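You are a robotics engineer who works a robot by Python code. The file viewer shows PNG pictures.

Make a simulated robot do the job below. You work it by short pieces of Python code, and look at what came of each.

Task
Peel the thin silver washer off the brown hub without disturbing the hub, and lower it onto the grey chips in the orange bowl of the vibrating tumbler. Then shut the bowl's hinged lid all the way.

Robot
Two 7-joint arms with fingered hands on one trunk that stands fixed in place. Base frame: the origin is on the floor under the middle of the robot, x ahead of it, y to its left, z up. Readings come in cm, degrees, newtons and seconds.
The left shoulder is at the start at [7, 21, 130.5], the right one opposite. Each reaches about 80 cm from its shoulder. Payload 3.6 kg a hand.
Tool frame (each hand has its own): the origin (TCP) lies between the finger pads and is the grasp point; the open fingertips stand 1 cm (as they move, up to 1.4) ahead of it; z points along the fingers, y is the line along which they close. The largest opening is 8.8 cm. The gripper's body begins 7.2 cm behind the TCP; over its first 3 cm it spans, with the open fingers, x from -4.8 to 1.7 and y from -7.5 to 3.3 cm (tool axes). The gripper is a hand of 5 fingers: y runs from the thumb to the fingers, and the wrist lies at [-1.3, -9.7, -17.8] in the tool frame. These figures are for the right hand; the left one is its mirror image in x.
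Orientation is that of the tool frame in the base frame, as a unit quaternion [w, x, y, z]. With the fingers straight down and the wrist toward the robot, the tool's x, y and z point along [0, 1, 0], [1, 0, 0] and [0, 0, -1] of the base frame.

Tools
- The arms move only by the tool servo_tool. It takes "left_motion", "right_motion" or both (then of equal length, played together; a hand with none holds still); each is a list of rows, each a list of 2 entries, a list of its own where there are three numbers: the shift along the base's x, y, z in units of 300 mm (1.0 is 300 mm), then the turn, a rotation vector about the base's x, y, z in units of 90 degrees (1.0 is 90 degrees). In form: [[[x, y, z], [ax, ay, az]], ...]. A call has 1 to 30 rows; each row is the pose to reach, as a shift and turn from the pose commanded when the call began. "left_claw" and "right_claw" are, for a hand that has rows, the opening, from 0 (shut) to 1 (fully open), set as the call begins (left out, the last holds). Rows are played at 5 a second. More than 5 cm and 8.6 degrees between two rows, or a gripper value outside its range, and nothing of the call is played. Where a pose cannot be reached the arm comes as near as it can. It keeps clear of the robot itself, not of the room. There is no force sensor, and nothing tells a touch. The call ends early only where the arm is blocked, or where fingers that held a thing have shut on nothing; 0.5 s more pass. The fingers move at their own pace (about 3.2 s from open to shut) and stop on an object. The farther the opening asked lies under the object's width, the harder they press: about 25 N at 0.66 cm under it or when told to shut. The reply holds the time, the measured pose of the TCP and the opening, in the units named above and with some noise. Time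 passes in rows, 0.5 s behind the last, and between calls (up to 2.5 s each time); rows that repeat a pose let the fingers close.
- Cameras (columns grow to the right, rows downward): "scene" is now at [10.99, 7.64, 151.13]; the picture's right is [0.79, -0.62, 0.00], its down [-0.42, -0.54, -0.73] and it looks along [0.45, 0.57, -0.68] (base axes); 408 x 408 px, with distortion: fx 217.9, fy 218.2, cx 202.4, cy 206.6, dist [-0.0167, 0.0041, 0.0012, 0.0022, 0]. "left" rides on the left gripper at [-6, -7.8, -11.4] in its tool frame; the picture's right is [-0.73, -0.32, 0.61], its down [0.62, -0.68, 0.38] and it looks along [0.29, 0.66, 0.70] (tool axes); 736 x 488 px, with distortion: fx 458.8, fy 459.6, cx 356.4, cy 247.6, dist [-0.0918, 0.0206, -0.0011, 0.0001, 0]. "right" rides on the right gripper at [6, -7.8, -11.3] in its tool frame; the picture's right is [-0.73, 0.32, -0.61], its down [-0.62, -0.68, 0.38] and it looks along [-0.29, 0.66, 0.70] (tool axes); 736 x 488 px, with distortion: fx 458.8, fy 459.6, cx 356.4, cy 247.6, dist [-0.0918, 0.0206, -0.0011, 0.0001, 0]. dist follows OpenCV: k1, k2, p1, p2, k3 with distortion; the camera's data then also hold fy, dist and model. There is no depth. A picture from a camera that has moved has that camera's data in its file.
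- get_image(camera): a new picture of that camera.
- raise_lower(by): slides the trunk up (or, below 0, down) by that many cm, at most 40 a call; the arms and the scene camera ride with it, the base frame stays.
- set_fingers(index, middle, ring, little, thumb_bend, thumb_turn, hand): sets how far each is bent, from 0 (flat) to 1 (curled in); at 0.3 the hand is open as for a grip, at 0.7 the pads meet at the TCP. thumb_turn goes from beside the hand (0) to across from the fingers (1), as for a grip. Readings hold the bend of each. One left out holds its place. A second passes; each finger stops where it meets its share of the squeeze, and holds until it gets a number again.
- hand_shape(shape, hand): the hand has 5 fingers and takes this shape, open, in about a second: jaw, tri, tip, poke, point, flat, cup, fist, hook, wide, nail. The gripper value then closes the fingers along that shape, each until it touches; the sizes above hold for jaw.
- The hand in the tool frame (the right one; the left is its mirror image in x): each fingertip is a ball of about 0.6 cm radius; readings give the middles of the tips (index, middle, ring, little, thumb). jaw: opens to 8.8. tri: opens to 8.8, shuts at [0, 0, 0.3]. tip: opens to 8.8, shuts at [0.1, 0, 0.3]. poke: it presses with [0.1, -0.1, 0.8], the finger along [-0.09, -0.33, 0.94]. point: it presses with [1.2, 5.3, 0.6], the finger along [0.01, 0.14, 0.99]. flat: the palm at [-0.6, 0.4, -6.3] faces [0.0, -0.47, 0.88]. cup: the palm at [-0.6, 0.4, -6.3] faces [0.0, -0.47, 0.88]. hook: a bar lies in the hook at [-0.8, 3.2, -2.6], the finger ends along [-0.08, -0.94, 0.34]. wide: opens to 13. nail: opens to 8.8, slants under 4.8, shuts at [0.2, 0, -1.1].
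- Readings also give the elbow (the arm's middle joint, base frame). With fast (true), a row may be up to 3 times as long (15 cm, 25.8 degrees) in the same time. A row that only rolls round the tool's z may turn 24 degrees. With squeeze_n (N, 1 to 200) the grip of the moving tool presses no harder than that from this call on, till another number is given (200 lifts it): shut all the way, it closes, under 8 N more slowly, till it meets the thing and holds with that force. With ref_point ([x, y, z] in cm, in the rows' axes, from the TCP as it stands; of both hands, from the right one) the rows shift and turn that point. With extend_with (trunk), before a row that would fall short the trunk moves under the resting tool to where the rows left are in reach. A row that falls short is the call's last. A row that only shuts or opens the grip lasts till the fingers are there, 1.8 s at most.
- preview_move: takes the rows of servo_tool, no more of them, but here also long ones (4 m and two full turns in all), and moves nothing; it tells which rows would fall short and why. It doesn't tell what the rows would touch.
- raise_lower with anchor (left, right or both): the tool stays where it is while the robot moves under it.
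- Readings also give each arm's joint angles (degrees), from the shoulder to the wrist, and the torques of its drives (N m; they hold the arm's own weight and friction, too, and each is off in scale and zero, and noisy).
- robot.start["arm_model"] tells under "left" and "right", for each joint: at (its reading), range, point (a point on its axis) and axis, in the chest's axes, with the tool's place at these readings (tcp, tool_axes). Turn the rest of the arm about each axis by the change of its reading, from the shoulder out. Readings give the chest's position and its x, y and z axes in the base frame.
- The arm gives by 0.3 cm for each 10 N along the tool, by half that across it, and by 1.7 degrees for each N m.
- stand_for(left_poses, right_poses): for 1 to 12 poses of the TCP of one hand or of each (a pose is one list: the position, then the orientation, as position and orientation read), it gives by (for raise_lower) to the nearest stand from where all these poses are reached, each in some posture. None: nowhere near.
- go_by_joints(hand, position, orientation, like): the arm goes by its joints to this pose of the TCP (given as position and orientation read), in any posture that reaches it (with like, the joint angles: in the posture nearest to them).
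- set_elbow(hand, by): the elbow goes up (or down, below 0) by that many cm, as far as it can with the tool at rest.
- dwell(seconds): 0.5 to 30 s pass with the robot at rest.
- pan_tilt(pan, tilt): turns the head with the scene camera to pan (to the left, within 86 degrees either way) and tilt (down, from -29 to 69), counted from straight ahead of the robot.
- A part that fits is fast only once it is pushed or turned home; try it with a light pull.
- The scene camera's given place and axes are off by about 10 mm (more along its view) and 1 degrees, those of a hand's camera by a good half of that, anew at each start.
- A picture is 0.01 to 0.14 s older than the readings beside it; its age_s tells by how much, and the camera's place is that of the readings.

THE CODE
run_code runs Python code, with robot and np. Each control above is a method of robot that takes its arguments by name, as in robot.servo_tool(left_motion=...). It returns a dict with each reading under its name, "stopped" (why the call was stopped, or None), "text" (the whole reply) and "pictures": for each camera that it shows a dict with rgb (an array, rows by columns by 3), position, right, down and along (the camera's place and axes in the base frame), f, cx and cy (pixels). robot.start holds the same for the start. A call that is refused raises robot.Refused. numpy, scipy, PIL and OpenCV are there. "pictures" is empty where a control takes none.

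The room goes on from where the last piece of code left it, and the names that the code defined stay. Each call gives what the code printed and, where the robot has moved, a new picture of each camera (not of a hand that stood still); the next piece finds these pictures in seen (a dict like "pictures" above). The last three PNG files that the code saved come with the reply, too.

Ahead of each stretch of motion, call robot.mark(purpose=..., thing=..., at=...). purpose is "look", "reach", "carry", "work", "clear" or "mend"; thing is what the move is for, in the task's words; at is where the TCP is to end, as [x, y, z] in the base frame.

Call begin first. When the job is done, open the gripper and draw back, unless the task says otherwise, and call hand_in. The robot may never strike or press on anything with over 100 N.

Request:
begin()

```text
The code runs in /workdir/runs/start0.
time: 0.0
left_position: [34.07, 45.66, 141.87]
left_orientation: [0.001, 0.706, 0.708, -0.001]
left_opening: 8.77
left_shape: jaw
left_bend: [0.3, 0.3, 0.3, 0.3, 0.3, 0.97]
left_fingertips: [[-0.51, 4.88, 0.23], [0.92, 5.01, 0.28], [2.31, 4.97, -0.06], [3.61, 4.81, -1.58], [-0.05, -4.99, 0.01]]
left_joint angles: [39.3, 122.3, -6.8, 101.2, 121.2, -80.6, 6.0]
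left_joint torques: [0.18, 8.42, 5.04, -2.64, -0.06, 0.56, 0.0]
left_elbow: [-0.93, 47.32, 144.98]
right_position: [40.93, 3.91, 147.89]
right_orientation: [0.0, 0.708, 0.706, 0.0]
right_opening: 8.77
right_shape: jaw
right_bend: [0.3, 0.3, 0.3, 0.3, 0.3, 0.97]
right_fingertips: [[0.54, 4.91, 0.21], [-0.89, 5.03, 0.27], [-2.32, 5.0, -0.1], [-3.58, 4.82, -1.53], [0.08, -5.02, 0.1]]
right_joint angles: [161.6, 8.4, -112.0, 82.9, -53.6, 80.8, -115.1]
right_joint torques: [7.0, 2.91, 1.97, -4.79, -0.38, -0.16, -0.04]
right_elbow: [17.54, -22.83, 159.3]
trunk travel left (down, up): [-84.1, 9.9]
chest position: [0.24, 0.24, 130.45]
chest axes: [[1.0, -0.0004, -0.0012], [0.0004, 1.0, -0.0017], [0.0012, 0.0017, 1.0]]
head pan, tilt: [51.8, 43.0]
at 0 s; pictures: scene, right, left
```

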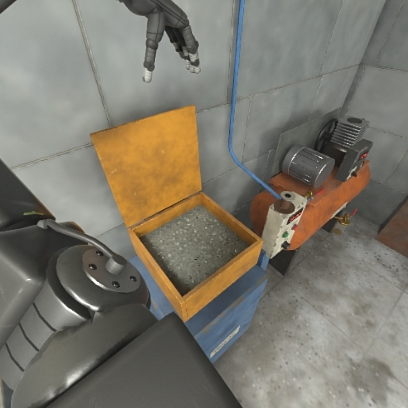

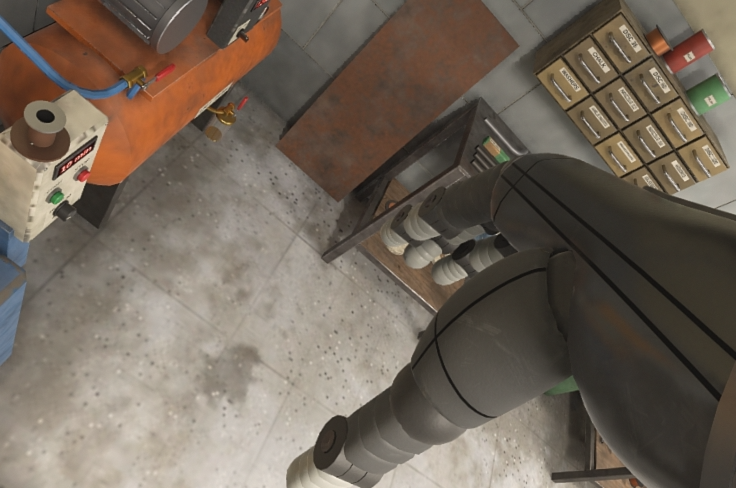

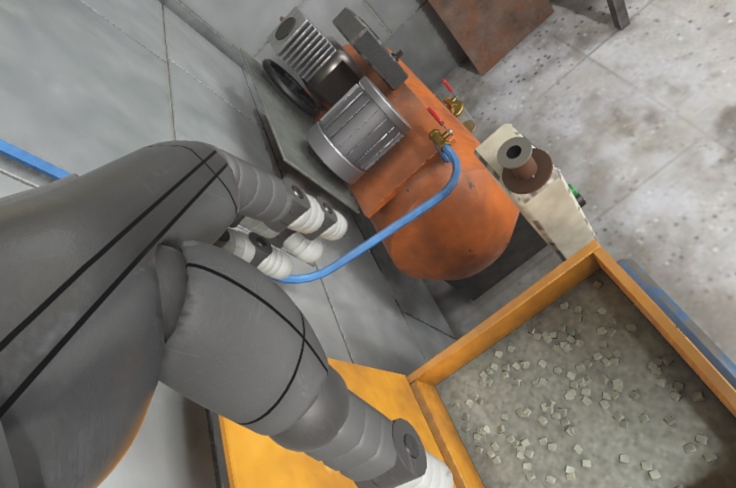

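```python
from PIL import Image
import cv2, json
S=robot.start
for k,v in S.items():
    if k not in('pictures',): print(k, v)
for c,p in S['pictures'].items():
    print(c,{k:v for k,v in p.items() if k!='rgb'})
def crop(p,box,s,name):
    im=Image.fromarray(np.asarray(p['rgb'])).crop(box)
    im=im.resize((int(im.width*s),int(im.height*s)),Image.BICUBIC); im.save(name)
P0=S['pictures']
crop(P0['scene'],(70,80,330,380),4,'a.png')
crop(P0['left'],(450,100,630,280),5,'b.png')
crop(P0['right'],(0,70,140,250),6,'c.png')
```

```text
stopped None
text time: 0.0
left_position: [34.07, 45.66, 141.87]
left_orientation: [0.001, 0.706, 0.708, -0.001]
left_opening: 8.77
left_shape: jaw
left_bend: [0.3, 0.3, 0.3, 0.3, 0.3, 0.97]
left_fingertips: [[-0.51, 4.88, 0.23], [0.92, 5.01, 0.28], [2.31, 4.97, -0.06], [3.61, 4.81, -1.58], [-0.05, -4.99, 0.01]]
left_joint angles: [39.3, 122.3, -6.8, 101.2, 121.2, -80.6, 6.0]
left_joint torques: [0.18, 8.42, 5.04, -2.64, -0.06, 0.56, 0.0]
left_elbow: [-0.93, 47.32, 144.98]
right_position: [40.93, 3.91, 147.89]
right_orientation: [0.0, 0.708, 0.706, 0.0]
right_opening: 8.77
right_shape: jaw
right_bend: [0.3, 0.3, 0.3, 0.3, 0.3, 0.97]
right_fingertips: [[0.54, 4.91, 0.21], [-0.89, 5.03, 0.27], [-2.32, 5.0, -0.1], [-3.58, 4.82, -1.53], [0.08, -5.02, 0.1]]
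right_joint angles: [161.6, 8.4, -112.0, 82.9, -53.6, 80.8, -115.1]
right_joint torques: [7.0, 2.91, 1.97, -4.79, -0.38, -0.16, -0.04]
right_elbow: [17.54, -22.83, 159.3]
trunk travel left (down, up): [-84.1, 9.9]
chest position: [0.24, 0.24, 130.45]
chest axes: [[1.0, -0.0004, -0.0012], [0.0004, 1.0, -0.0017], [0.0012, 0.0017, 1.0]]
head pan, tilt: [51.8, 43.0]
time 0.0
left_position [34.07, 45.66, 141.87]
left_orientation [0.001, 0.706, 0.708, -0.001]
left_opening 8.77
left_shape jaw
left_bend [0.3, 0.3, 0.3, 0.3, 0.3, 0.97]
left_fingertips [[-0.51, 4.88, 0.23], [0.92, 5.01, 0.28], [2.31, 4.97, -0.06], [3.61, 4.81, -1.58], [-0.05, -4.99, 0.01]]
left_joint angles [39.3, 122.3, -6.8, 101.2, 121.2, -80.6, 6.0]
left_joint torques [0.18, 8.42, 5.04, -2.64, -0.06, 0.56, 0.0]
left_elbow [-0.93, 47.32, 144.98]
right_position [40.93, 3.91, 147.89]
right_orientation [0.0, 0.708, 0.706, 0.0]
right_opening 8.77
right_shape jaw
right_bend [0.3, 0.3, 0.3, 0.3, 0.3, 0.97]
right_fingertips [[0.54, 4.91, 0.21], [-0.89, 5.03, 0.27], [-2.32, 5.0, -0.1], [-3.58, 4.82, -1.53], [0.08, -5.02, 0.1]]
right_joint angles [161.6, 8.4, -112.0, 82.9, -53.6, 80.8, -115.1]
right_joint torques [7.0, 2.91, 1.97, -4.79, -0.38, -0.16, -0.04]
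right_elbow [17.54, -22.83, 159.3]
trunk travel left (down, up) [-84.1, 9.9]
chest position [0.24, 0.24, 130.45]
chest axes [[1.0, -0.0004, -0.0012], [0.0004, 1.0, -0.0017], [0.0012, 0.0017, 1.0]]
head pan, tilt [51.8, 43.0]
arm_model {'left': {'at': [39.34, 122.28, -6.8, 101.18, 121.16, -80.6, 6.03], 'range': [[-66.0, 170.0], [-23.0, 147.0], [-147.0, 147.0], [2.0, 144.0], [-164.0, 164.0], [-81.0, 81.0], [-172.0, 172.0]], 'point': [[6.84, 14.02, 0.05], [6.84, 20.81, 0.06], [3.72, 28.59, 3.87], [-1.14, 46.91, 14.37], [6.57, 48.4, 20.17], [24.01, 46.36, 29.33], [27.33, 46.38, 24.94]], 'axis': [[0.0, -1.0, -0.0017], [0.7727, -0.0011, 0.6348], [0.3391, -0.8447, -0.4141], [0.4414, 0.5316, -0.7229], [-0.8808, 0.1027, -0.4622], [-0.0816, -0.9945, -0.0654], [-0.6041, -0.0028, 0.7969]], 'slides': [False, False, False, False, False, False, False], 'tcp': [33.75, 45.16, 11.57], 'tool_axes': [[-0.0021, 1.0, 0.0019], [1.0, 0.0021, 0.0029], [0.0028, 0.002, -1.0]]}, 'right': {'at': [161.62, 8.39, -111.96, 82.94, -53.57, 80.76, -115.15], 'range': [[-66.0, 170.0], [-23.0, 147.0], [-147.0, 147.0], [2.0, 144.0], [-164.0, 164.0], [-81.0, 81.0], [-172.0, 172.0]], 'point': [[6.84, -14.45, 0.0], [6.84, -21.25, -0.01], [9.7, -22.6, 8.63], [17.53, -23.1, 28.83], [22.32, -15.54, 32.73], [30.89, 2.13, 35.26], [34.21, 2.14, 30.87]], 'axis': [[0.0, -1.0, -0.0017], [0.9493, 0.0005, -0.3142], [0.3109, -0.1475, 0.9389], [-0.8633, 0.3694, 0.3439], [0.4328, 0.8924, 0.1278], [-0.7216, 0.4279, -0.5443], [0.6029, 0.0018, -0.7978]], 'slides': [False, False, False, False, False, False, False], 'tcp': [40.61, 3.44, 17.49], 'tool_axes': [[0.0015, 1.0, 0.0034], [1.0, -0.0015, 0.0013], [0.0013, 0.0034, -1.0]]}}
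scene {'position': array([ 10.99,   7.64, 151.13]), 'right': array([ 7.861e-01, -6.181e-01,  1.000e-04]), 'down': array([-0.4223, -0.5372, -0.7301]), 'along': array([ 0.4513,  0.5739, -0.6833]), 'f': 217.9, 'cx': 202.4, 'cy': 206.6, 'fy': 218.2, 'dist': array([-0.0167,  0.0041,  0.0012,  0.0022,  0.    ]), 'model': 'radial', 'age_s': 0.017}
right {'position': array([ 33.35,   9.88, 159.28]), 'right': array([ 0.3216, -0.7277,  0.6058]), 'down': array([-0.6838, -0.621 , -0.383 ]), 'along': array([ 0.655 , -0.2911, -0.6973]), 'f': 458.8, 'cx': 356.4, 'cy': 247.6, 'fy': 459.6, 'dist': array([-0.0918,  0.0206, -0.0011,  0.0001,  0.    ]), 'model': 'radial', 'age_s': 0.045}
left {'position': array([ 26.33,  39.69, 153.08]), 'right': array([-0.3204, -0.728 , -0.6061]), 'down': array([-0.6827,  0.621 , -0.3851]), 'along': array([ 0.6568,  0.2905, -0.696 ]), 'f': 458.8, 'cx': 356.4, 'cy': 247.6, 'fy': 459.6, 'dist': array([-0.0918,  0.0206, -0.0011,  0.0001,  0.    ]), 'model': 'radial', 'age_s': 0.037}
at 0 s; pictures: a.png, b.png, c.png
```

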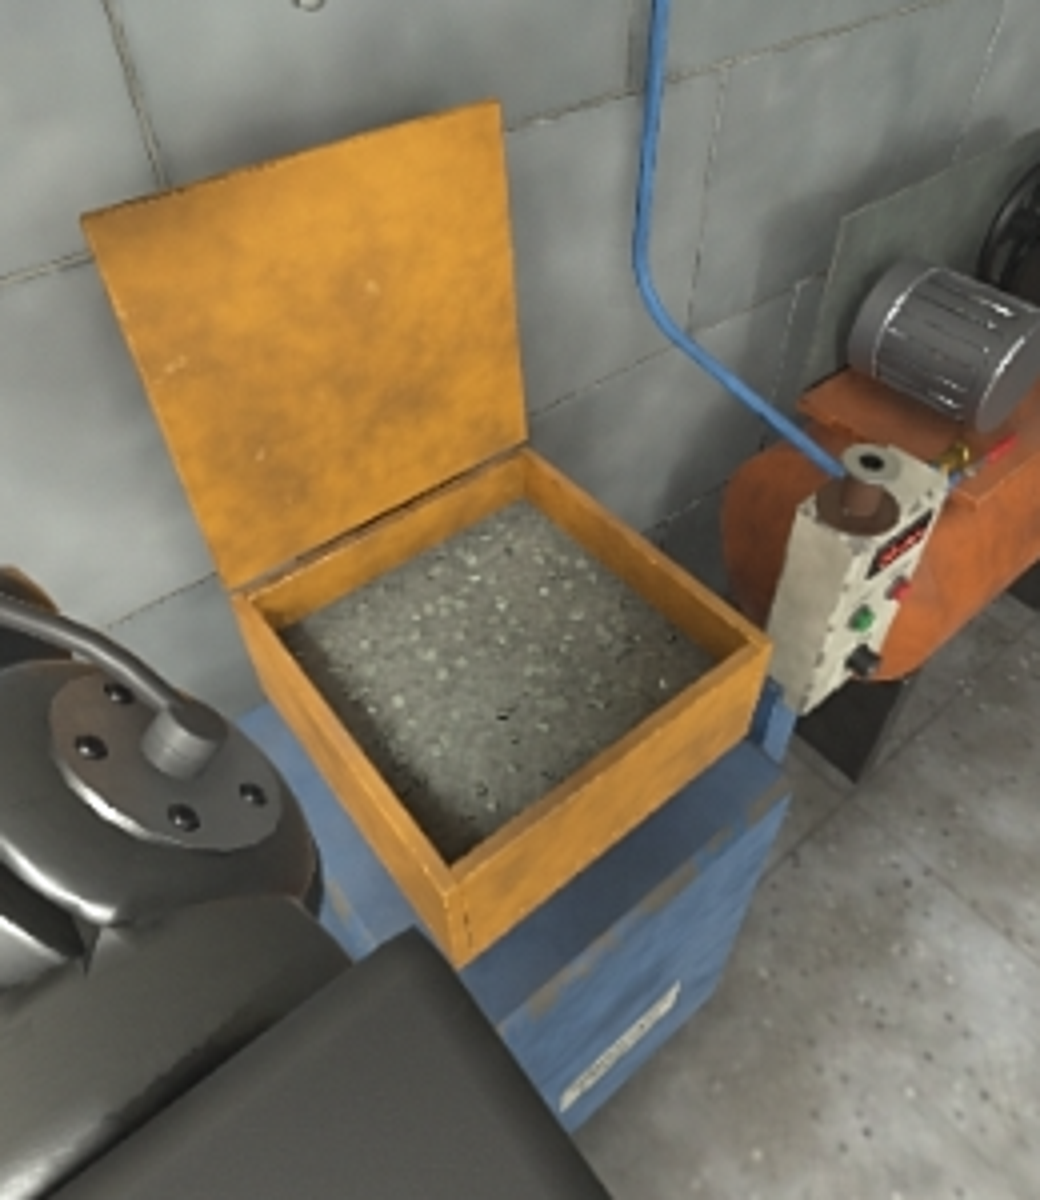

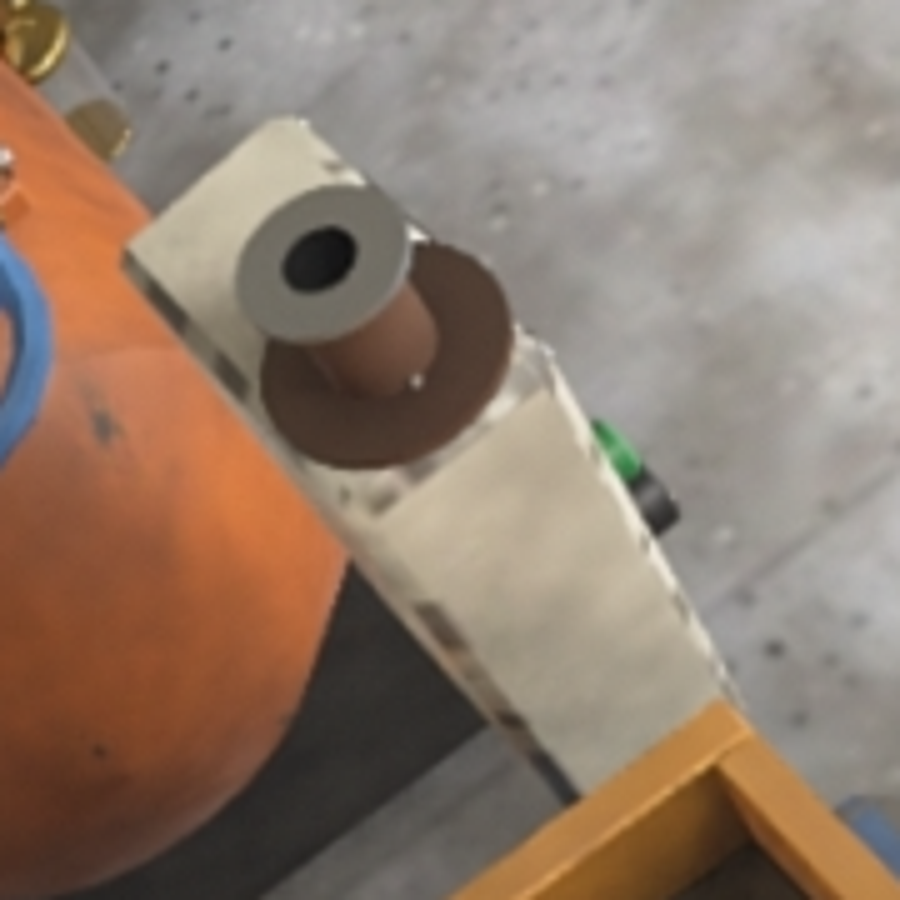

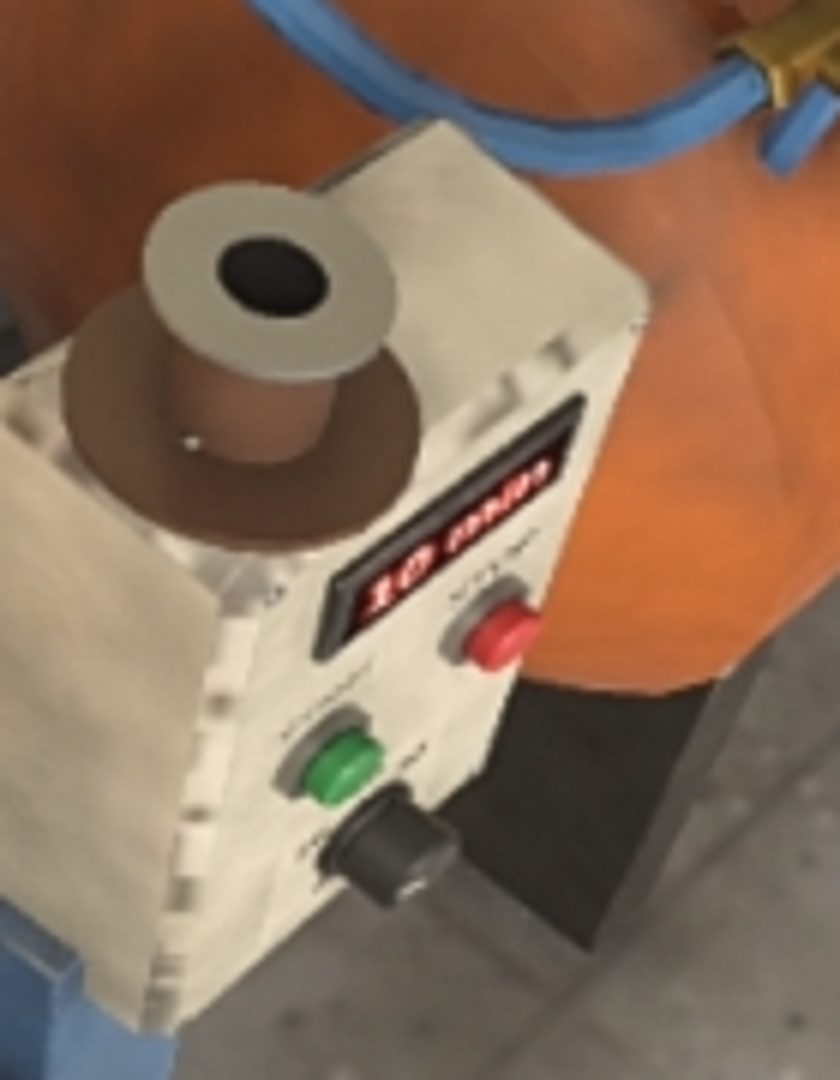

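```python
from scipy.spatial.transform import Rotation as Rot
from scipy.optimize import least_squares
np.set_printoptions(precision=2,suppress=True)
def K(p): return np.array([[p['f'],0,p['cx']],[0,p['fy'],p['cy']],[0,0,1.]])
def Rc(p): return np.array([p['right'],p['down'],p['along']],float)
def ray(p,uv):
    n=cv2.undistortPoints(np.array([[uv]],float),K(p),np.array(p['dist'],float))[0,0]
    d=Rc(p).T@np.array([n[0],n[1],1.]); return np.array(p['position'],float),d/np.linalg.norm(d)
def proj(p,X):
    X=np.atleast_2d(X).astype(float); Xc=(X-p['position'])@Rc(p).T
    return cv2.projectPoints(Xc,np.zeros(3),np.zeros(3),K(p),np.array(p['dist'],float))[0][:,0]
def tri(*obs):
    A=np.zeros((3,3));b=np.zeros(3);rs=[ray(p,uv) for p,uv in obs]
    for o,d in rs:
        M=np.eye(3)-np.outer(d,d);A+=M;b+=M@o
    X=np.linalg.solve(A,b)
    return X,[round(float(np.linalg.norm(np.cross(X-o,d))),2) for o,d in rs]
def onz(p,uv,z):
    o,d=ray(p,uv);return o+d*(z-o[2])/d[2]
sc,L,R=P0['scene'],P0['left'],P0['right']
s=lambda x,y:(70+x/4-.5,80+y/4-.5)
l=lambda x,y:(450+x/5-.5,100+y/5-.5)
r=lambda x,y:(x/6-.5,70+y/6-.5)
print('washer',tri((sc,s(872,463)),(L,l(320,260)),(R,r(273,277))),tri((L,l(320,260)),(R,r(273,277))))
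print('box far back',tri((L,l(125,250)),(R,r(440,118))))
print('box far front',tri((L,l(295,115)),(R,r(652,295))))
print('box near front',tri((L,l(555,385)),(R,r(225,610))))
print('bowl front right',tri((sc,s(772,642)),(L,(596,240))))
print('bowl back right',tri((sc,s(527,445)),(L,(408,377))))
print('lid top right', tri((sc,s(497,100)),(L,(330,358))))
crop(L,(200,220,736,488),2.5,'a.png')
```

```text
washer (array([ 68.54,  33.74, 103.  ]), [0.72, 0.33, 0.82]) (array([ 69.78,  33.73, 100.99]), [0.11, 0.11])
box far back (array([80.42, 37.19, 94.99]), [0.18, 0.18])
box far front (array([80.14, 30.44, 95.07]), [0.07, 0.07])
box near front (array([65.94, 30.83, 94.66]), [0.1, 0.1])
bowl front right (array([57.78, 32.71, 89.22]), [0.17, 0.17])
bowl back right (array([57.17, 67.35, 90.08]), [0.11, 0.11])
lid top right (array([ 41.1 ,  51.67, 133.51]), [1.55, 1.55])
at 0 s; pictures: a.png
```

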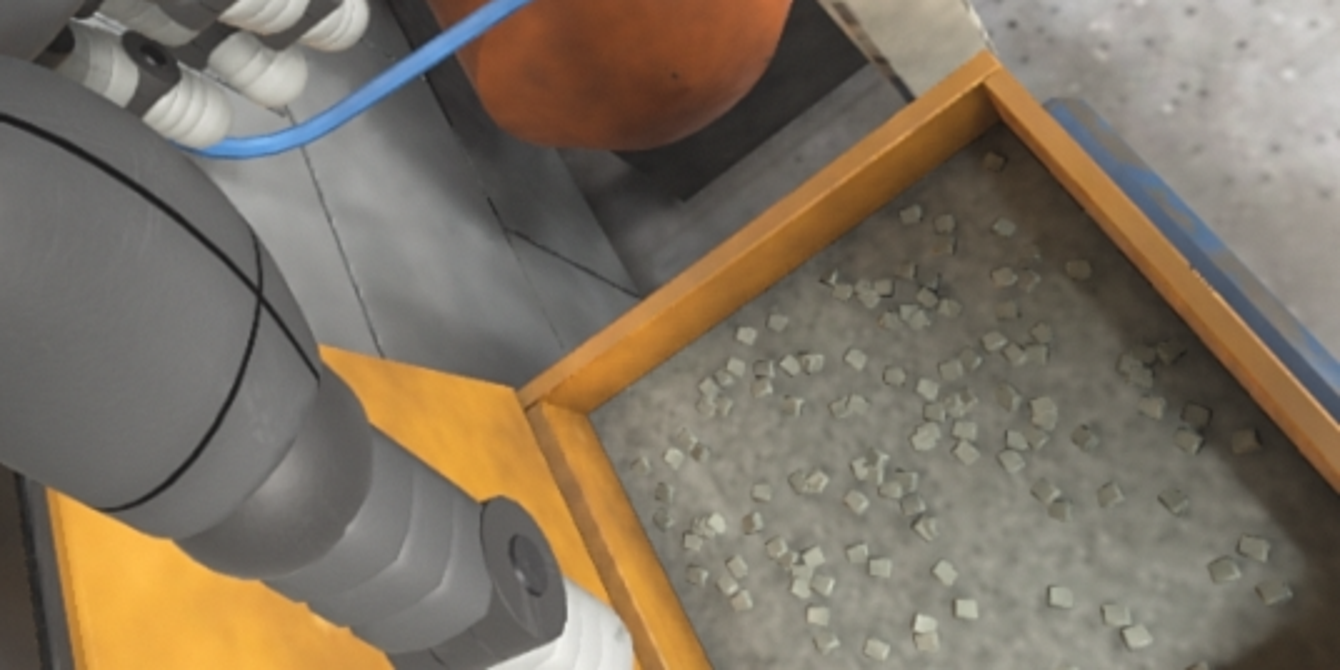

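```python
for z in (87,88,89.5):
    print(z,[onz(sc,s(*q),z) for q in [(772,642),(527,445),(230,593),(455,885)]])
    print('  L',[onz(L,q,z) for q in [(596,240),(408,377),(735,395)]])
# washer rim
for q in [(237,285),(410,240),(335,185),(305,343)]: print('L',onz(L,l(*q),101))
for q in [(143,262),(398,298),(240,181),(300,380)]: print('R',onz(R,r(*q),101))
for q in [(62,385),(421,440),(280,545)]: print('R flange',onz(R,r(*q),95.7))
for q in [(260,385),(512,325),(360,462)]: print('L flange',onz(L,l(*q),95.7))
def onx(p,uv,x):
    o,d=ray(p,uv);return o+d*(x-o[0])/d[0]
print('lid TR',onx(sc,s(497,100),57.1),'TL',onx(sc,s(82,215),22.5))
print('lid edge in L',onx(L,(330,358),57.1))
crop(sc,(80,90,230,250),7,'a.png')
```

```text
87 [array([59.66, 33.57, 87.  ]), array([59.61, 70.34, 87.  ]), array([22.65, 70.26, 87.  ]), array([23.77, 33.09, 87.  ])]
  L [array([58.69, 32.55, 87.  ]), array([58.56, 68.74, 87.  ]), array([33.03, 32.96, 87.  ])]
88 [array([58.91, 33.16, 88.  ]), array([58.85, 69.36, 88.  ]), array([22.47, 69.29, 88.  ]), array([23.58, 32.69, 88.  ])]
  L [array([58.2 , 32.66, 88.  ]), array([58.07, 68.3 , 88.  ]), array([32.93, 33.06, 88.  ])]
89.5 [array([57.77, 32.56, 89.5 ]), array([57.72, 67.9 , 89.5 ]), array([22.19, 67.82, 89.5 ]), array([23.28, 32.1 , 89.5 ])]
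  L [array([57.47, 32.82, 89.5 ]), array([57.34, 67.64, 89.5 ]), array([32.78, 33.21, 89.5 ])]
L [ 71.16  35.85 101.  ]
L [ 68.4   31.71 101.  ]
L [ 71.67  32.04 101.  ]
L [ 67.96  35.59 101.  ]
R [ 67.93  35.44 101.  ]
R [ 71.25  31.78 101.  ]
R [ 71.06  35.77 101.  ]
R [ 68.04  31.57 101.  ]
R flange [67.27 36.48 95.7 ]
R flange [71.96 30.79 95.7 ]
R flange [67.45 30.84 95.7 ]
L flange [72.05 36.97 95.7 ]
L flange [67.88 30.65 95.7 ]
L flange [67.48 36.33 95.7 ]
lid TR [ 57.1   71.15 125.78] TL [ 22.5   74.78 124.03]
lid edge in L [ 57.1   68.8  107.62]
at 0 s; pictures: a.png
```

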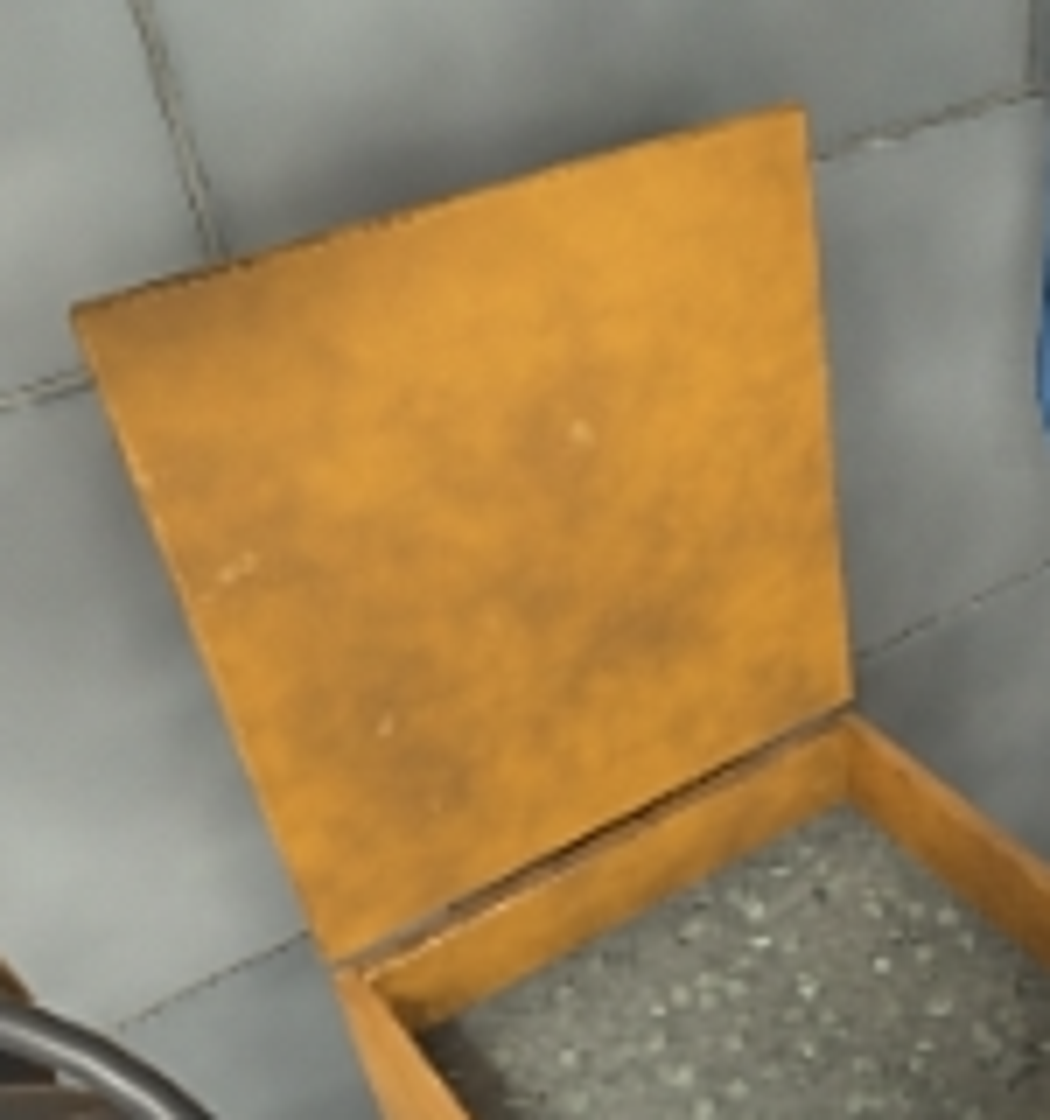

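```python
crop(L,(160,380,300,488),7,'a.png')
for q in [(219,417),(229,487),(206,410),(218,487),(213,412),(224,487)]:
    print(q,[onz(L,q,z) for z in (125,122)])
for q in [(596,270),(435,385)]:
    print(onx(L,q,55.8))
print(tri((sc,s(524,500)),(L,(435.5,385))))
print(robot.stand_for(left_poses=[[69.8,33.7,101,0,.707,.707,0],[42,48,83,0,.707,.707,0]]))
```

```text
(219, 417) [array([ 47.64,  71.7 , 125.  ]), array([ 49.92,  75.12, 122.  ])]
(229, 487) [array([ 40.99,  71.8 , 125.  ]), array([ 42.56,  75.23, 122.  ])]
(206, 410) [array([ 49.31,  73.41, 125.  ]), array([ 51.77,  77.01, 122.  ])]
(218, 487) [array([ 41.6 ,  73.21, 125.  ]), array([ 43.23,  76.79, 122.  ])]
(213, 412) [array([ 48.57,  72.44, 125.  ]), array([ 50.94,  75.94, 122.  ])]
(224, 487) [array([ 41.26,  72.43, 125.  ]), array([ 42.86,  75.93, 122.  ])]
[55.8  35.24 85.11]
[55.8  65.99 84.57]
(array([56.37, 66.6 , 82.88]), [0.11, 0.11])
{'stopped': None, 'text': 'by: -10.0', 'by': -10.0, 'pictures': {}}
at 0 s; pictures: scene, a.png
```

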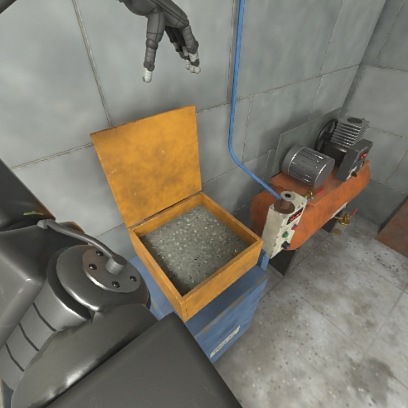

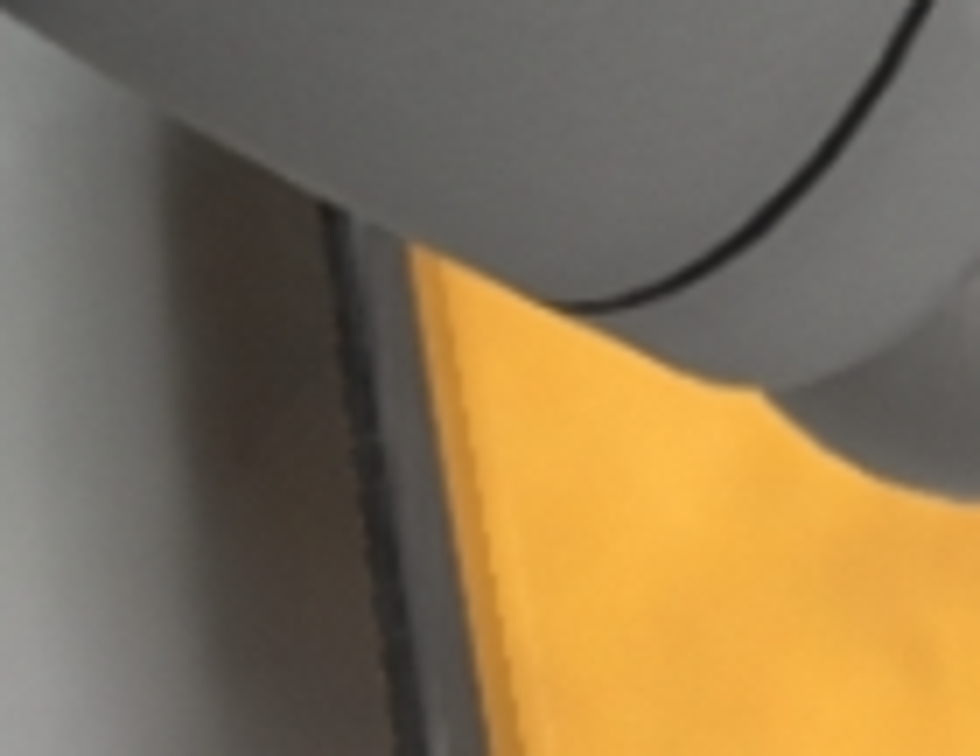

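```python
AM=S['arm_model']['left']
def fk(q,chest=np.array([0.24,0.24,130.45])):
    Rm=np.eye(3);t=np.zeros(3);pts=[]
    for i in range(7):
        p=np.array(AM['point'][i]);a=np.array(AM['axis'][i]);a/=np.linalg.norm(a)
        pts.append(Rm@p+t+chest)
        Ri=Rot.from_rotvec(a*np.radians(q[i]-AM['at'][i])).as_matrix()
        t=t+Rm@(p-Ri@p);Rm=Rm@Ri
    return Rm@np.array(AM['tcp'])+t+chest, Rm@np.array(AM['tool_axes']).T, np.array(pts)
lo,hi=np.array(AM['range']).T
def ik(p,Rm,q0,dz=0,w=0.01):
    ch=np.array([0.24,0.24,130.45+dz])
    def f(q):
        a,b,_=fk(q,ch)
        return np.r_[a-p,30*Rot.from_matrix(b@Rm.T).as_rotvec(),w*(q-q0)*.1, 0.1*((q-(lo+hi)/2)/((hi-lo)/2))**5]
    s_=least_squares(f,np.clip(q0,lo+.1,hi-.1),bounds=(lo,hi))
    return s_.x,np.linalg.norm(s_.fun[:6]),fk(s_.x,ch)[2][3]
def q2R(q): return Rot.from_quat([q[1],q[2],q[3],q[0]]).as_matrix()
def R2q(M):
    q=Rot.from_matrix(M).as_quat();return [q[3],q[0],q[1],q[2]]
Rdown=np.array([[0,1,0],[1,0,0],[0,0,-1.]]).T
Rz=lambda a:Rot.from_euler('z',a,degrees=True).as_matrix()
Rx=lambda a:Rot.from_euler('x',a,degrees=True).as_matrix()
Ry=lambda a:Rot.from_euler('y',a,degrees=True).as_matrix()
q0=np.array(AM['at'])
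for dz in (0,-5,-10):
  for yaw in (-30,-15,0,15):
    print(dz,yaw,*ik(np.array([69.8,33.7,101]),Rz(yaw)@Rdown,q0,dz))
cur_p=np.array(S['left_position']);cur_R=q2R(S['left_orientation'])
def row(p,M): return [list((np.array(p)-cur_p)/30),list(Rot.from_matrix(M@cur_R.T).as_rotvec(degrees=True)/90)]
print(robot.preview_move(left_motion=[row([69.8,33.7,110],Rdown),row([69.8,33.7,100.5],Rdown),row([69.8,33.7,106],Rdown),row([42,48,104],Rdown),row([42,48,84],Rdown)])['text'])
```

```text
0 -30 [ 68.03  30.42 -51.39  30.92  81.83 -57.65 -42.77] 0.0018986896845782288 [ 33.37  34.63 121.91]
0 -15 [ 63.69  35.16 -52.74  45.89  68.7  -53.41 -14.  ] 0.0007486859966065187 [ 31.55  36.84 120.43]
0 0 [ 61.86  36.22 -53.48  53.28  54.02 -54.43  11.81] 0.0005220535374274404 [ 30.96  37.3  119.76]
0 15 [-66.   147.    22.61  75.92  81.14 -20.82  73.15] 5.141160542811208 [ 32.22  36.81 138.82]
-5 -30 [ 71.74  34.31 -54.87  38.28  82.51 -61.6  -36.24] 0.0012935217353024417 [ 32.95  36.38 118.79]
-5 -15 [ 68.18  37.95 -54.76  50.74  69.52 -58.38 -10.17] 0.0006570132476199664 [ 31.53  38.05 117.59]
-5 0 [ 66.95  38.87 -55.97  57.48  56.53 -59.58  13.88] 0.0004893268532706955 [ 31.1   38.44 117.12]
-5 15 [-66.   147.    28.18  70.55  93.23 -26.82  58.23] 2.5406455829095465 [ 32.3   36.6  133.99]
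-10 -30 [ 77.46  36.36 -59.25  41.09  84.92 -65.17 -32.6 ] 0.001213514600233133 [ 32.98  37.23 116.33]
-10 -15 [ 74.3   39.7  -58.35  52.8   72.13 -62.52  -7.9 ] 0.0006610599474076369 [ 31.75  38.75 115.22]
-10 0 [-66.   147.    31.56  61.06 123.47 -28.85  14.42] 0.3643474448776731 [ 32.34  36.47 129.1 ]
-10 15 [-66.   147.    35.13  64.54 100.09 -35.04  47.24] 0.5791000597188565 [ 32.37  36.34 129.23]
left hand would fall short: row 1, 2, 3 (row 1: joint 1, 2 at its end (1 is at the shoulder); short by 0.7 cm and 0.0 degrees; another posture of the arm reaches the last pose; with extend_with the robot looks for a place from which the rows are in reach)
left fingertips at the last pose, as now bent (base frame): [[46.8, 47.3, 83.9], [46.9, 48.7, 83.8], [46.9, 50.1, 84.1], [46.7, 51.4, 85.7], [36.9, 47.8, 84.0]]
at 0 s; pictures: scene
```

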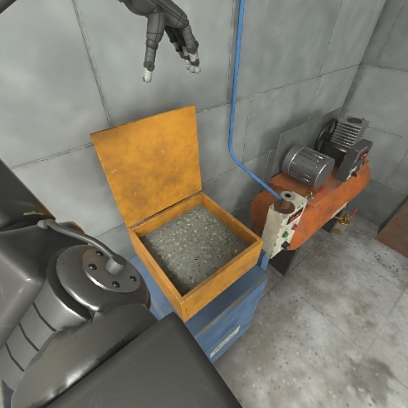

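```python
qn=np.array([62,36,-53,53,54,-54,12.])
pre=np.array([69.0,33.5,110])
for yaw in (0,10,20):
    qg,e,el=ik(pre,Rz(yaw)@Rdown,qn);print(yaw,qg,e,el)
    print('  bowl',*ik(np.array([42,48,84.]),Rz(yaw)@Rdown,qg))
qg,e,el=ik(pre,Rz(0)@Rdown,qn)
for t in np.linspace(0,1,11):
    a,b,c=fk(q0+(qg-q0)*t);print(round(t,1),a,b[:,2],'elbow',c[3],'wrist',c[5])
```

```text
0 [ 73.4   42.96 -63.58  62.85  61.64 -61.94  17.98] 0.0001711456707919159 [ 30.68  40.06 124.88]
  bowl [ 22.17  77.57 -66.92  86.63  42.24 -11.67  43.53] 0.0009599027619748927 [ 11.62  50.45 122.45]
10 [ 75.27  42.85 -67.91  64.89  56.2  -64.02  32.64] 0.00026536073306595437 [ 30.89  39.94 125.44]
  bowl [ 24.5   77.62 -70.05  89.78  21.78 -19.23  72.42] 0.0009038876854728774 [ 11.83  50.44 122.56]
20 [ 78.59  42.11 -74.33  65.45  53.18 -66.66  46.47] 0.0003861884258380961 [ 31.4   39.54 126.46]
  bowl [ 34.51  77.44 -81.8   92.21  14.76 -27.54  89.86] 0.0006938198183219128 [ 12.8   50.38 122.98]
0.0 [ 33.99  45.4  142.02] [ 0.  0. -1.] elbow [ -0.9   47.15 144.82] wrist [ 24.25  46.6  159.78]
0.1 [ 36.65  48.92 139.1 ] [ 0.05 -0.08 -1.  ] elbow [  0.96  49.24 141.34] wrist [ 26.06  51.05 156.28]
0.2 [ 39.73  51.47 135.42] [ 0.07 -0.16 -0.98] elbow [  3.37  50.72 137.95] wrist [ 28.68  54.34 152.19]
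0.3 [ 43.22  52.85 131.26] [ 0.08 -0.21 -0.97] elbow [  6.25  51.56 134.76] wrist [ 32.01  56.31 147.82]
0.4 [ 47.01  52.99 126.9 ] [ 0.08 -0.25 -0.97] elbow [  9.52  51.74 131.9 ] wrist [ 35.92  56.86 143.45]
0.5 [ 50.98  51.9  122.65] [ 0.06 -0.26 -0.96] elbow [ 13.07  51.26 129.44] wrist [ 40.2   56.   139.34]
0.6 [ 54.97  49.69 118.74] [ 0.03 -0.26 -0.97] elbow [ 16.78  50.14 127.46] wrist [ 44.63  53.8  135.71]
0.7 [ 58.86  46.53 115.4 ] [ 0.01 -0.23 -0.97] elbow [ 20.53  48.41 126.02] wrist [ 48.96  50.38 132.69]
0.8 [ 62.53  42.65 112.76] [-0.01 -0.17 -0.98] elbow [ 24.18  46.11 125.11] wrist [ 52.97  45.92 130.36]
0.9 [ 65.92  38.24 110.94] [-0.02 -0.1  -1.  ] elbow [ 27.6   43.31 124.74] wrist [ 56.47  40.64 128.73]
1.0 [ 69.   33.5 110. ] [-0.  0. -1.] elbow [ 30.68  40.06 124.88] wrist [ 59.31  34.75 127.78]
at 0 s; pictures: none, as the robot has not moved
```

```python
robot.mark(purpose="reach",thing="thin silver washer",at=[69.8,33.7,101])
r1=robot.go_by_joints(hand='left',position=[69.3,33.5,110],orientation=[float(v) for v in R2q(Rdown)],like=[float(v) for v in qg])
print(r1['text'])
r1=robot.hand_shape(shape='tri',hand='left')
print(r1['text'])
```

```text
time: 2.7
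left_position: [69.49, 33.56, 109.82]
left_orientation: [0.0, 0.707, 0.707, -0.004]
left_opening: 8.78
left_shape: jaw
left_bend: [0.3, 0.3, 0.3, 0.3, 0.3, 0.97]
left_fingertips: [[-0.51, 4.88, 0.23], [0.92, 5.01, 0.28], [2.31, 4.97, -0.06], [3.61, 4.81, -1.58], [-0.05, -4.99, 0.01]]
left_joint angles: [72.2, 41.8, -60.1, 61.7, 59.9, -63.2, 16.7]
left_joint torques: [14.05, 1.72, 5.28, 2.42, -0.22, 0.62, 0.0]
left_elbow: [30.63, 39.84, 124.58]
right_position: [40.91, 3.96, 147.89]
right_orientation: [0.0, 0.708, 0.706, -0.001]
right_opening: 8.77
right_shape: jaw
right_bend: [0.3, 0.3, 0.3, 0.3, 0.3, 0.97]
right_fingertips: [[0.54, 4.91, 0.21], [-0.89, 5.03, 0.27], [-2.32, 5.0, -0.1], [-3.58, 4.82, -1.53], [0.08, -5.02, 0.1]]
right_joint angles: [162.0, 8.3, -112.0, 83.1, -53.3, 80.8, -115.0]
right_joint torques: [6.34, 3.5, 1.92, -4.45, -0.41, -0.2, -0.09]
right_elbow: [17.75, -22.86, 159.4]
trunk travel left (down, up): [-84.1, 9.9]
chest position: [0.3, 0.23, 130.54]
chest axes: [[1.0, -0.0001, -0.0027], [0.0001, 1.0, -0.0014], [0.0027, 0.0014, 1.0]]
head pan, tilt: [51.8, 43.0]
time: 3.6
left_position: [69.49, 33.56, 109.8]
left_orientation: [-0.001, 0.707, 0.708, 0.0]
left_opening: 8.64
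left_shape: tri
left_bend: [0.31, 0.3, 0.92, 0.92, 0.3, 0.97]
left_fingertips: [[-0.68, 4.94, 0.24], [0.67, 5.01, 0.33], [2.02, -0.7, -4.06], [2.95, -0.74, -4.68], [-0.05, -4.99, 0.01]]
left_joint angles: [72.1, 41.9, -60.2, 62.1, 59.5, -63.1, 17.0]
left_joint torques: [14.1, 2.35, 5.59, 1.91, -0.16, 0.54, -0.02]
left_elbow: [30.63, 39.84, 124.58]
right_position: [40.93, 3.93, 147.88]
right_orientation: [0.0, 0.708, 0.706, -0.001]
right_opening: 8.77
right_shape: jaw
right_bend: [0.3, 0.3, 0.3, 0.3, 0.3, 0.97]
right_fingertips: [[0.54, 4.91, 0.21], [-0.89, 5.03, 0.27], [-2.32, 5.0, -0.1], [-3.58, 4.82, -1.53], [0.08, -5.02, 0.1]]
right_joint angles: [162.0, 8.3, -112.0, 83.1, -53.3, 80.8, -115.0]
right_joint torques: [6.89, 3.19, 2.09, -4.81, -0.37, -0.16, -0.07]
right_elbow: [17.75, -22.86, 159.4]
trunk travel left (down, up): [-84.1, 9.9]
chest position: [0.31, 0.2, 130.54]
chest axes: [[1.0, 0.0, -0.0028], [0.0, 1.0, -0.0012], [0.0028, 0.0012, 1.0]]
head pan, tilt: [51.8, 43.0]
at 4 s; pictures: scene, left
```

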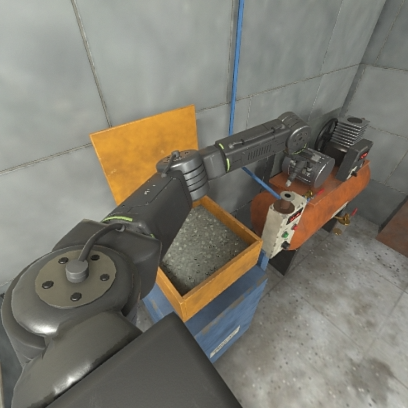

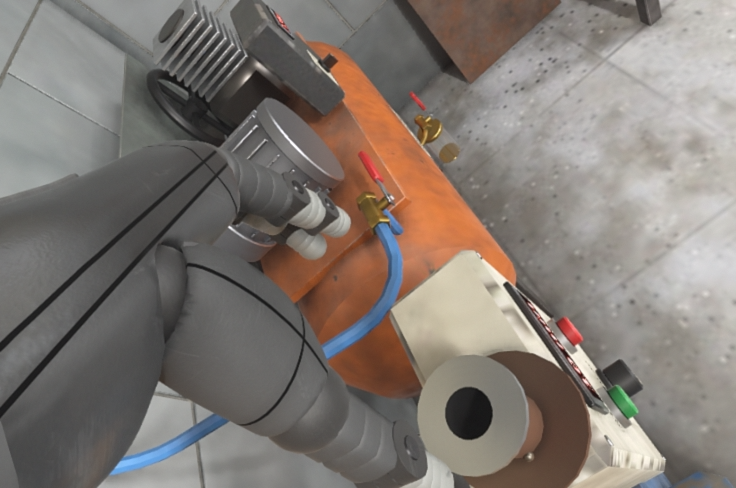

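```python
L1=seen['left'];sc1=seen['scene']
R1=robot.get_image(camera='right')['pictures']['right']
print({k:v for k,v in L1.items() if k!='rgb'})
from PIL import ImageDraw
def tips(rr,h='left'):
    return np.array(rr[h+'_position'])+np.array(rr[h+'_fingertips'])@q2R(rr[h+'_orientation']).T
def over(p,box,s_,name,pts=(),rad=0,lines=()):
    im=Image.fromarray(np.asarray(p['rgb'])).crop(box)
    im=im.resize((int(im.width*s_),int(im.height*s_)),Image.BICUBIC);d=ImageDraw.Draw(im)
    T=lambda X:(proj(p,X)+.5-np.array(box[:2]))*s_
    for X in pts:
        u=T(X)[0];rr=max(2,rad*p['f']/((X-p['position'])@p['along'])*s_)
        d.ellipse([u[0]-rr,u[1]-rr,u[0]+rr,u[1]+rr],outline='red')
    for ln in lines:
        d.line([tuple(u) for u in T(np.array(ln))],fill='cyan')
    im.save(name)
over(L1,(380,240,680,488),4,'a.png')
over(L1,(260,170,380,280),8,'b.png',tips(r1),.6)
over(R1,(0,0,160,200),6,'c.png',tips(r1),.6)
print(tri((L1,(468.5,413)),(L,l(320,260)),(R,r(273,277))))
print(tri((L1,(468.5,413)),(L,l(320,260))))
print(tri((L1,(468.5,413)),(R,r(273,277))))
```

```text
{'position': array([ 61.71,  27.74, 120.9 ]), 'right': array([-0.32, -0.73, -0.61]), 'down': array([-0.68,  0.62, -0.38]), 'along': array([ 0.66,  0.29, -0.7 ]), 'f': 458.8, 'cx': 356.4, 'cy': 247.6, 'fy': 459.6, 'dist': array([-0.09,  0.02, -0.  ,  0.  ,  0.  ]), 'model': 'radial', 'age_s': 0.036}
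(array([ 68.26,  33.65, 102.7 ]), [0.63, 0.36, 0.75])
(array([ 67.63,  33.9 , 103.46]), [0.22, 0.22])
(array([ 66.92,  32.49, 105.35]), [0.57, 0.57])
at 4 s; pictures: a.png, b.png, c.png
```

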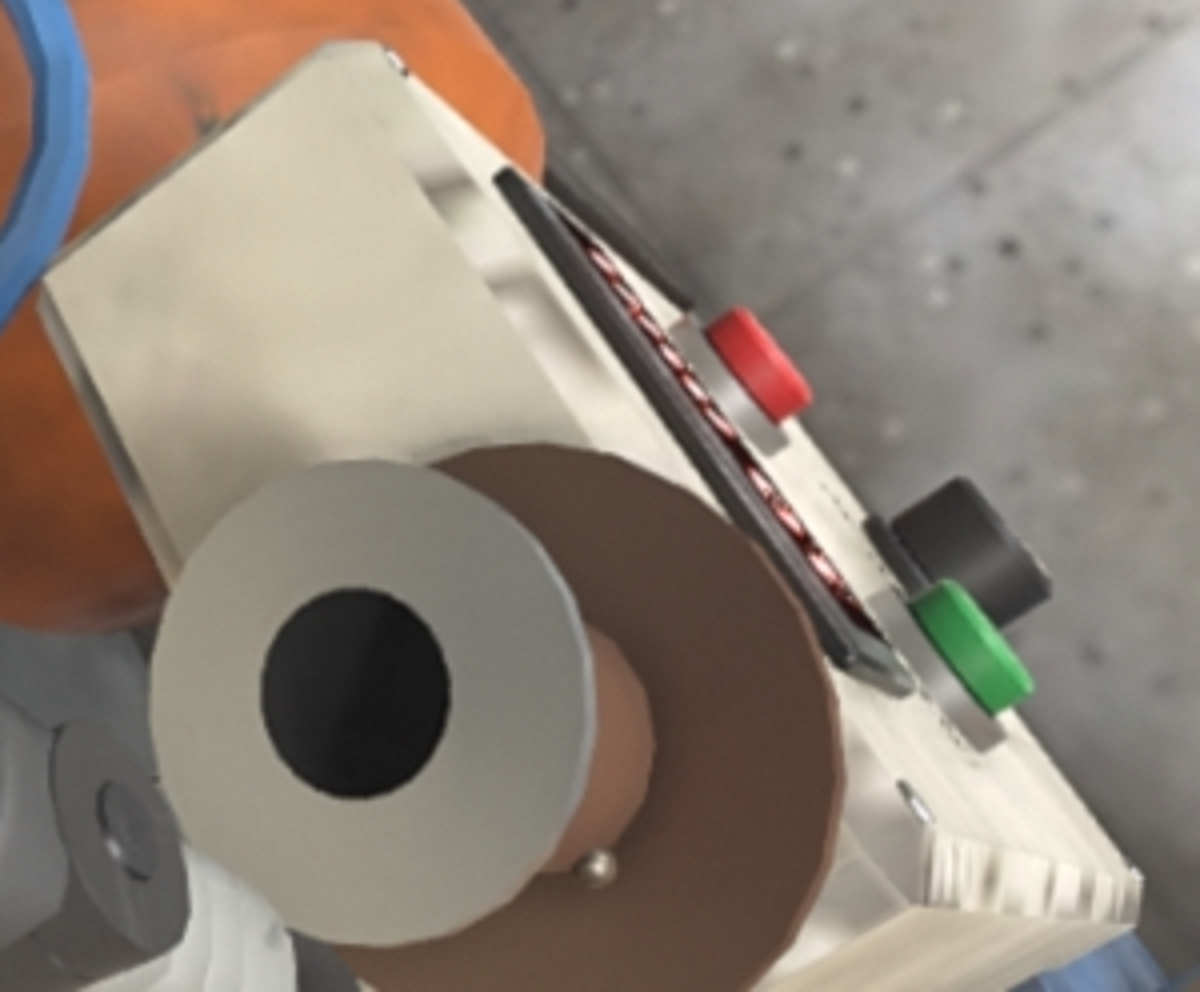

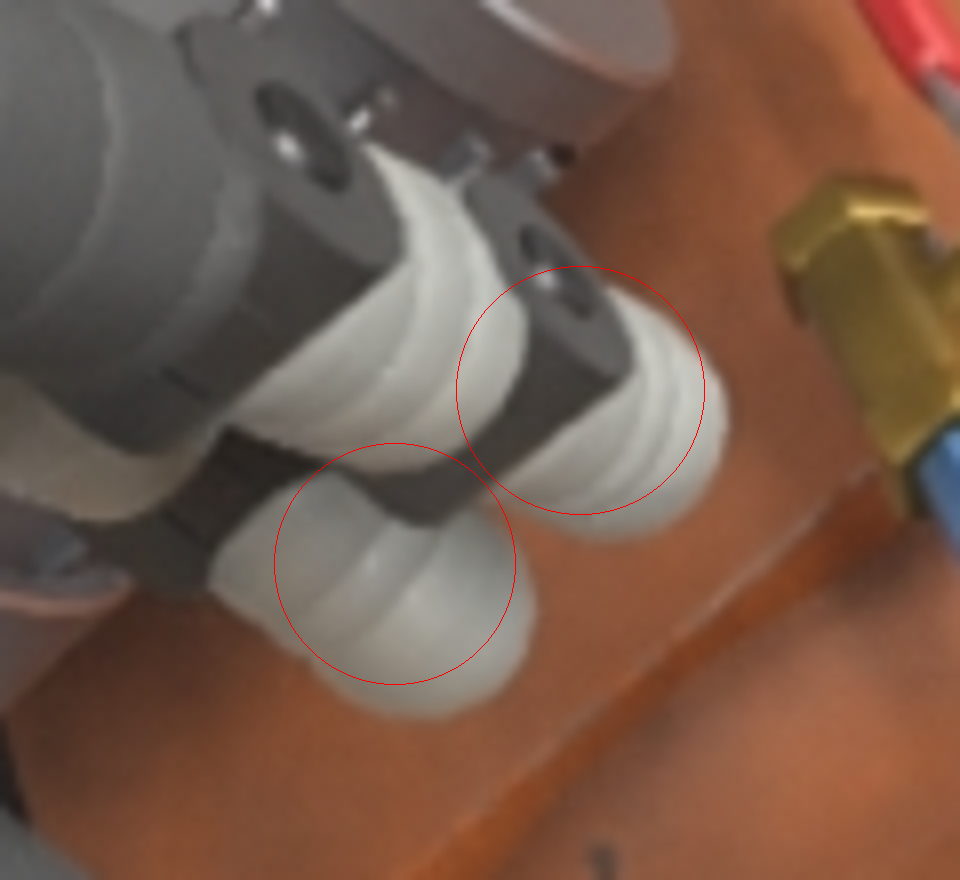

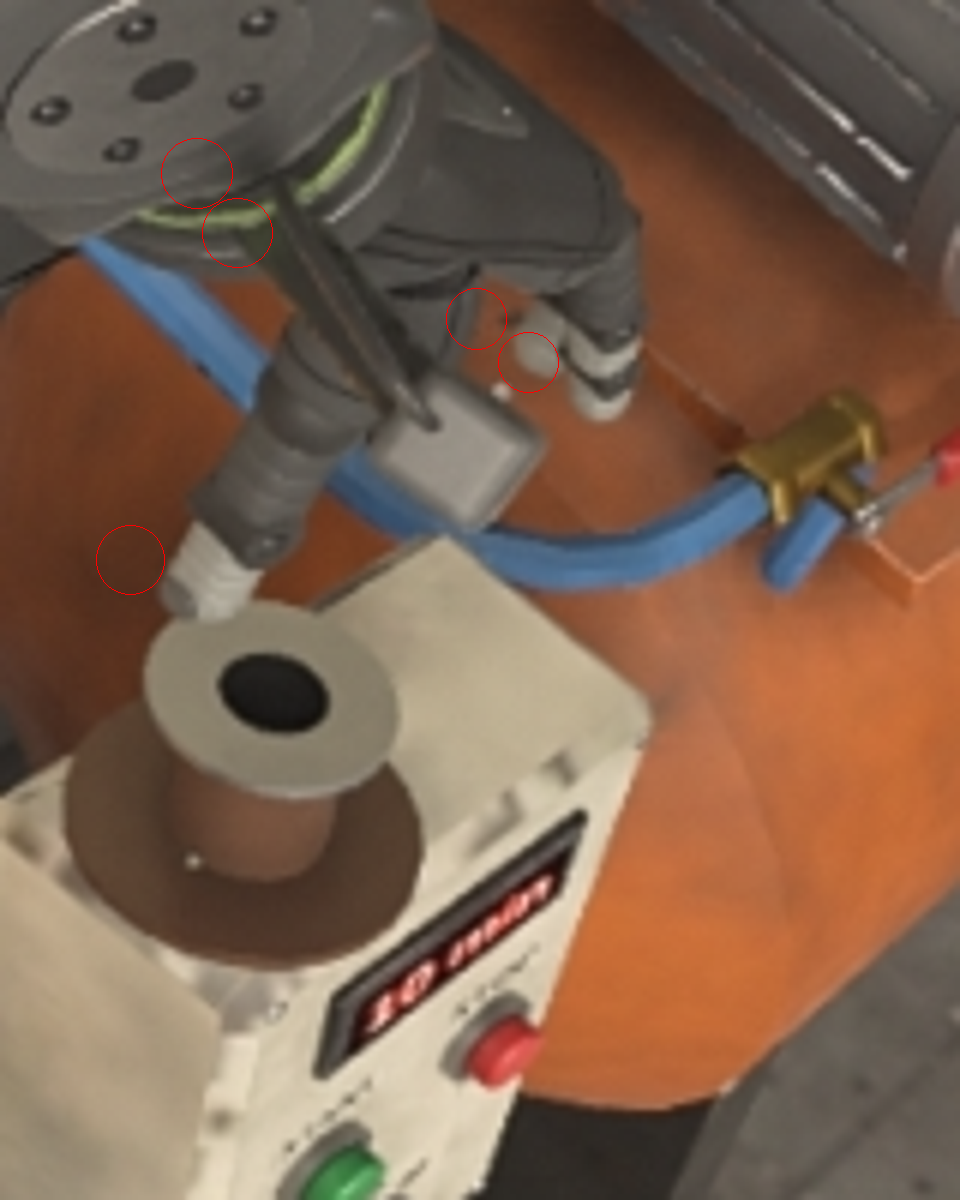

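```python
over(R,(360,170,500,300),7,'a.png',tips(S,'right'),.6)
over(L,(230,170,370,300),7,'b.png',tips(S,'left'),.6)
over(sc,(130,30,220,100),10,'c.png',tips(S,'left'),.6)
sift=cv2.SIFT_create(contrastThreshold=0.015)
def feats(p,hand):
    g=cv2.cvtColor(np.asarray(p['rgb']),cv2.COLOR_RGB2GRAY)
    m=np.full(g.shape,255,np.uint8)
    poly=np.array([[0,180],[160,130],[240,140],[360,210],[340,330],[470,440],[470,488],[0,488]])
    if hand=='right': poly[:,0]=736-poly[:,0]
    if hand: cv2.fillPoly(m,[poly],0)
    return sift.detectAndCompute(g,m)
def match(pa,ha,pb,hb,th=2.5):
    ka,da=feats(pa,ha);kb,db=feats(pb,hb)
    out=[]
    for m,n in cv2.BFMatcher().knnMatch(da,db,k=2):
        if m.distance<.75*n.distance:
            a=np.array(ka[m.queryIdx].pt)-.25;b=np.array(kb[m.trainIdx].pt)-.25
            X,e=tri((pa,a),(pb,b))
            dist=np.linalg.norm(X-pa['position'])
            if e[0]/dist<np.radians(th)/2 and -25<X[2]<140: out.append((a,b,X))
    return out
mLL=match(L,'left',L1,'left');mLR=match(L,'left',R,'right');mL1R=match(L1,'left',R,'right')
print(len(mLL),len(mLR),len(mL1R))
```

```text
237 257 238
at 4 s; pictures: a.png, b.png, c.png
```

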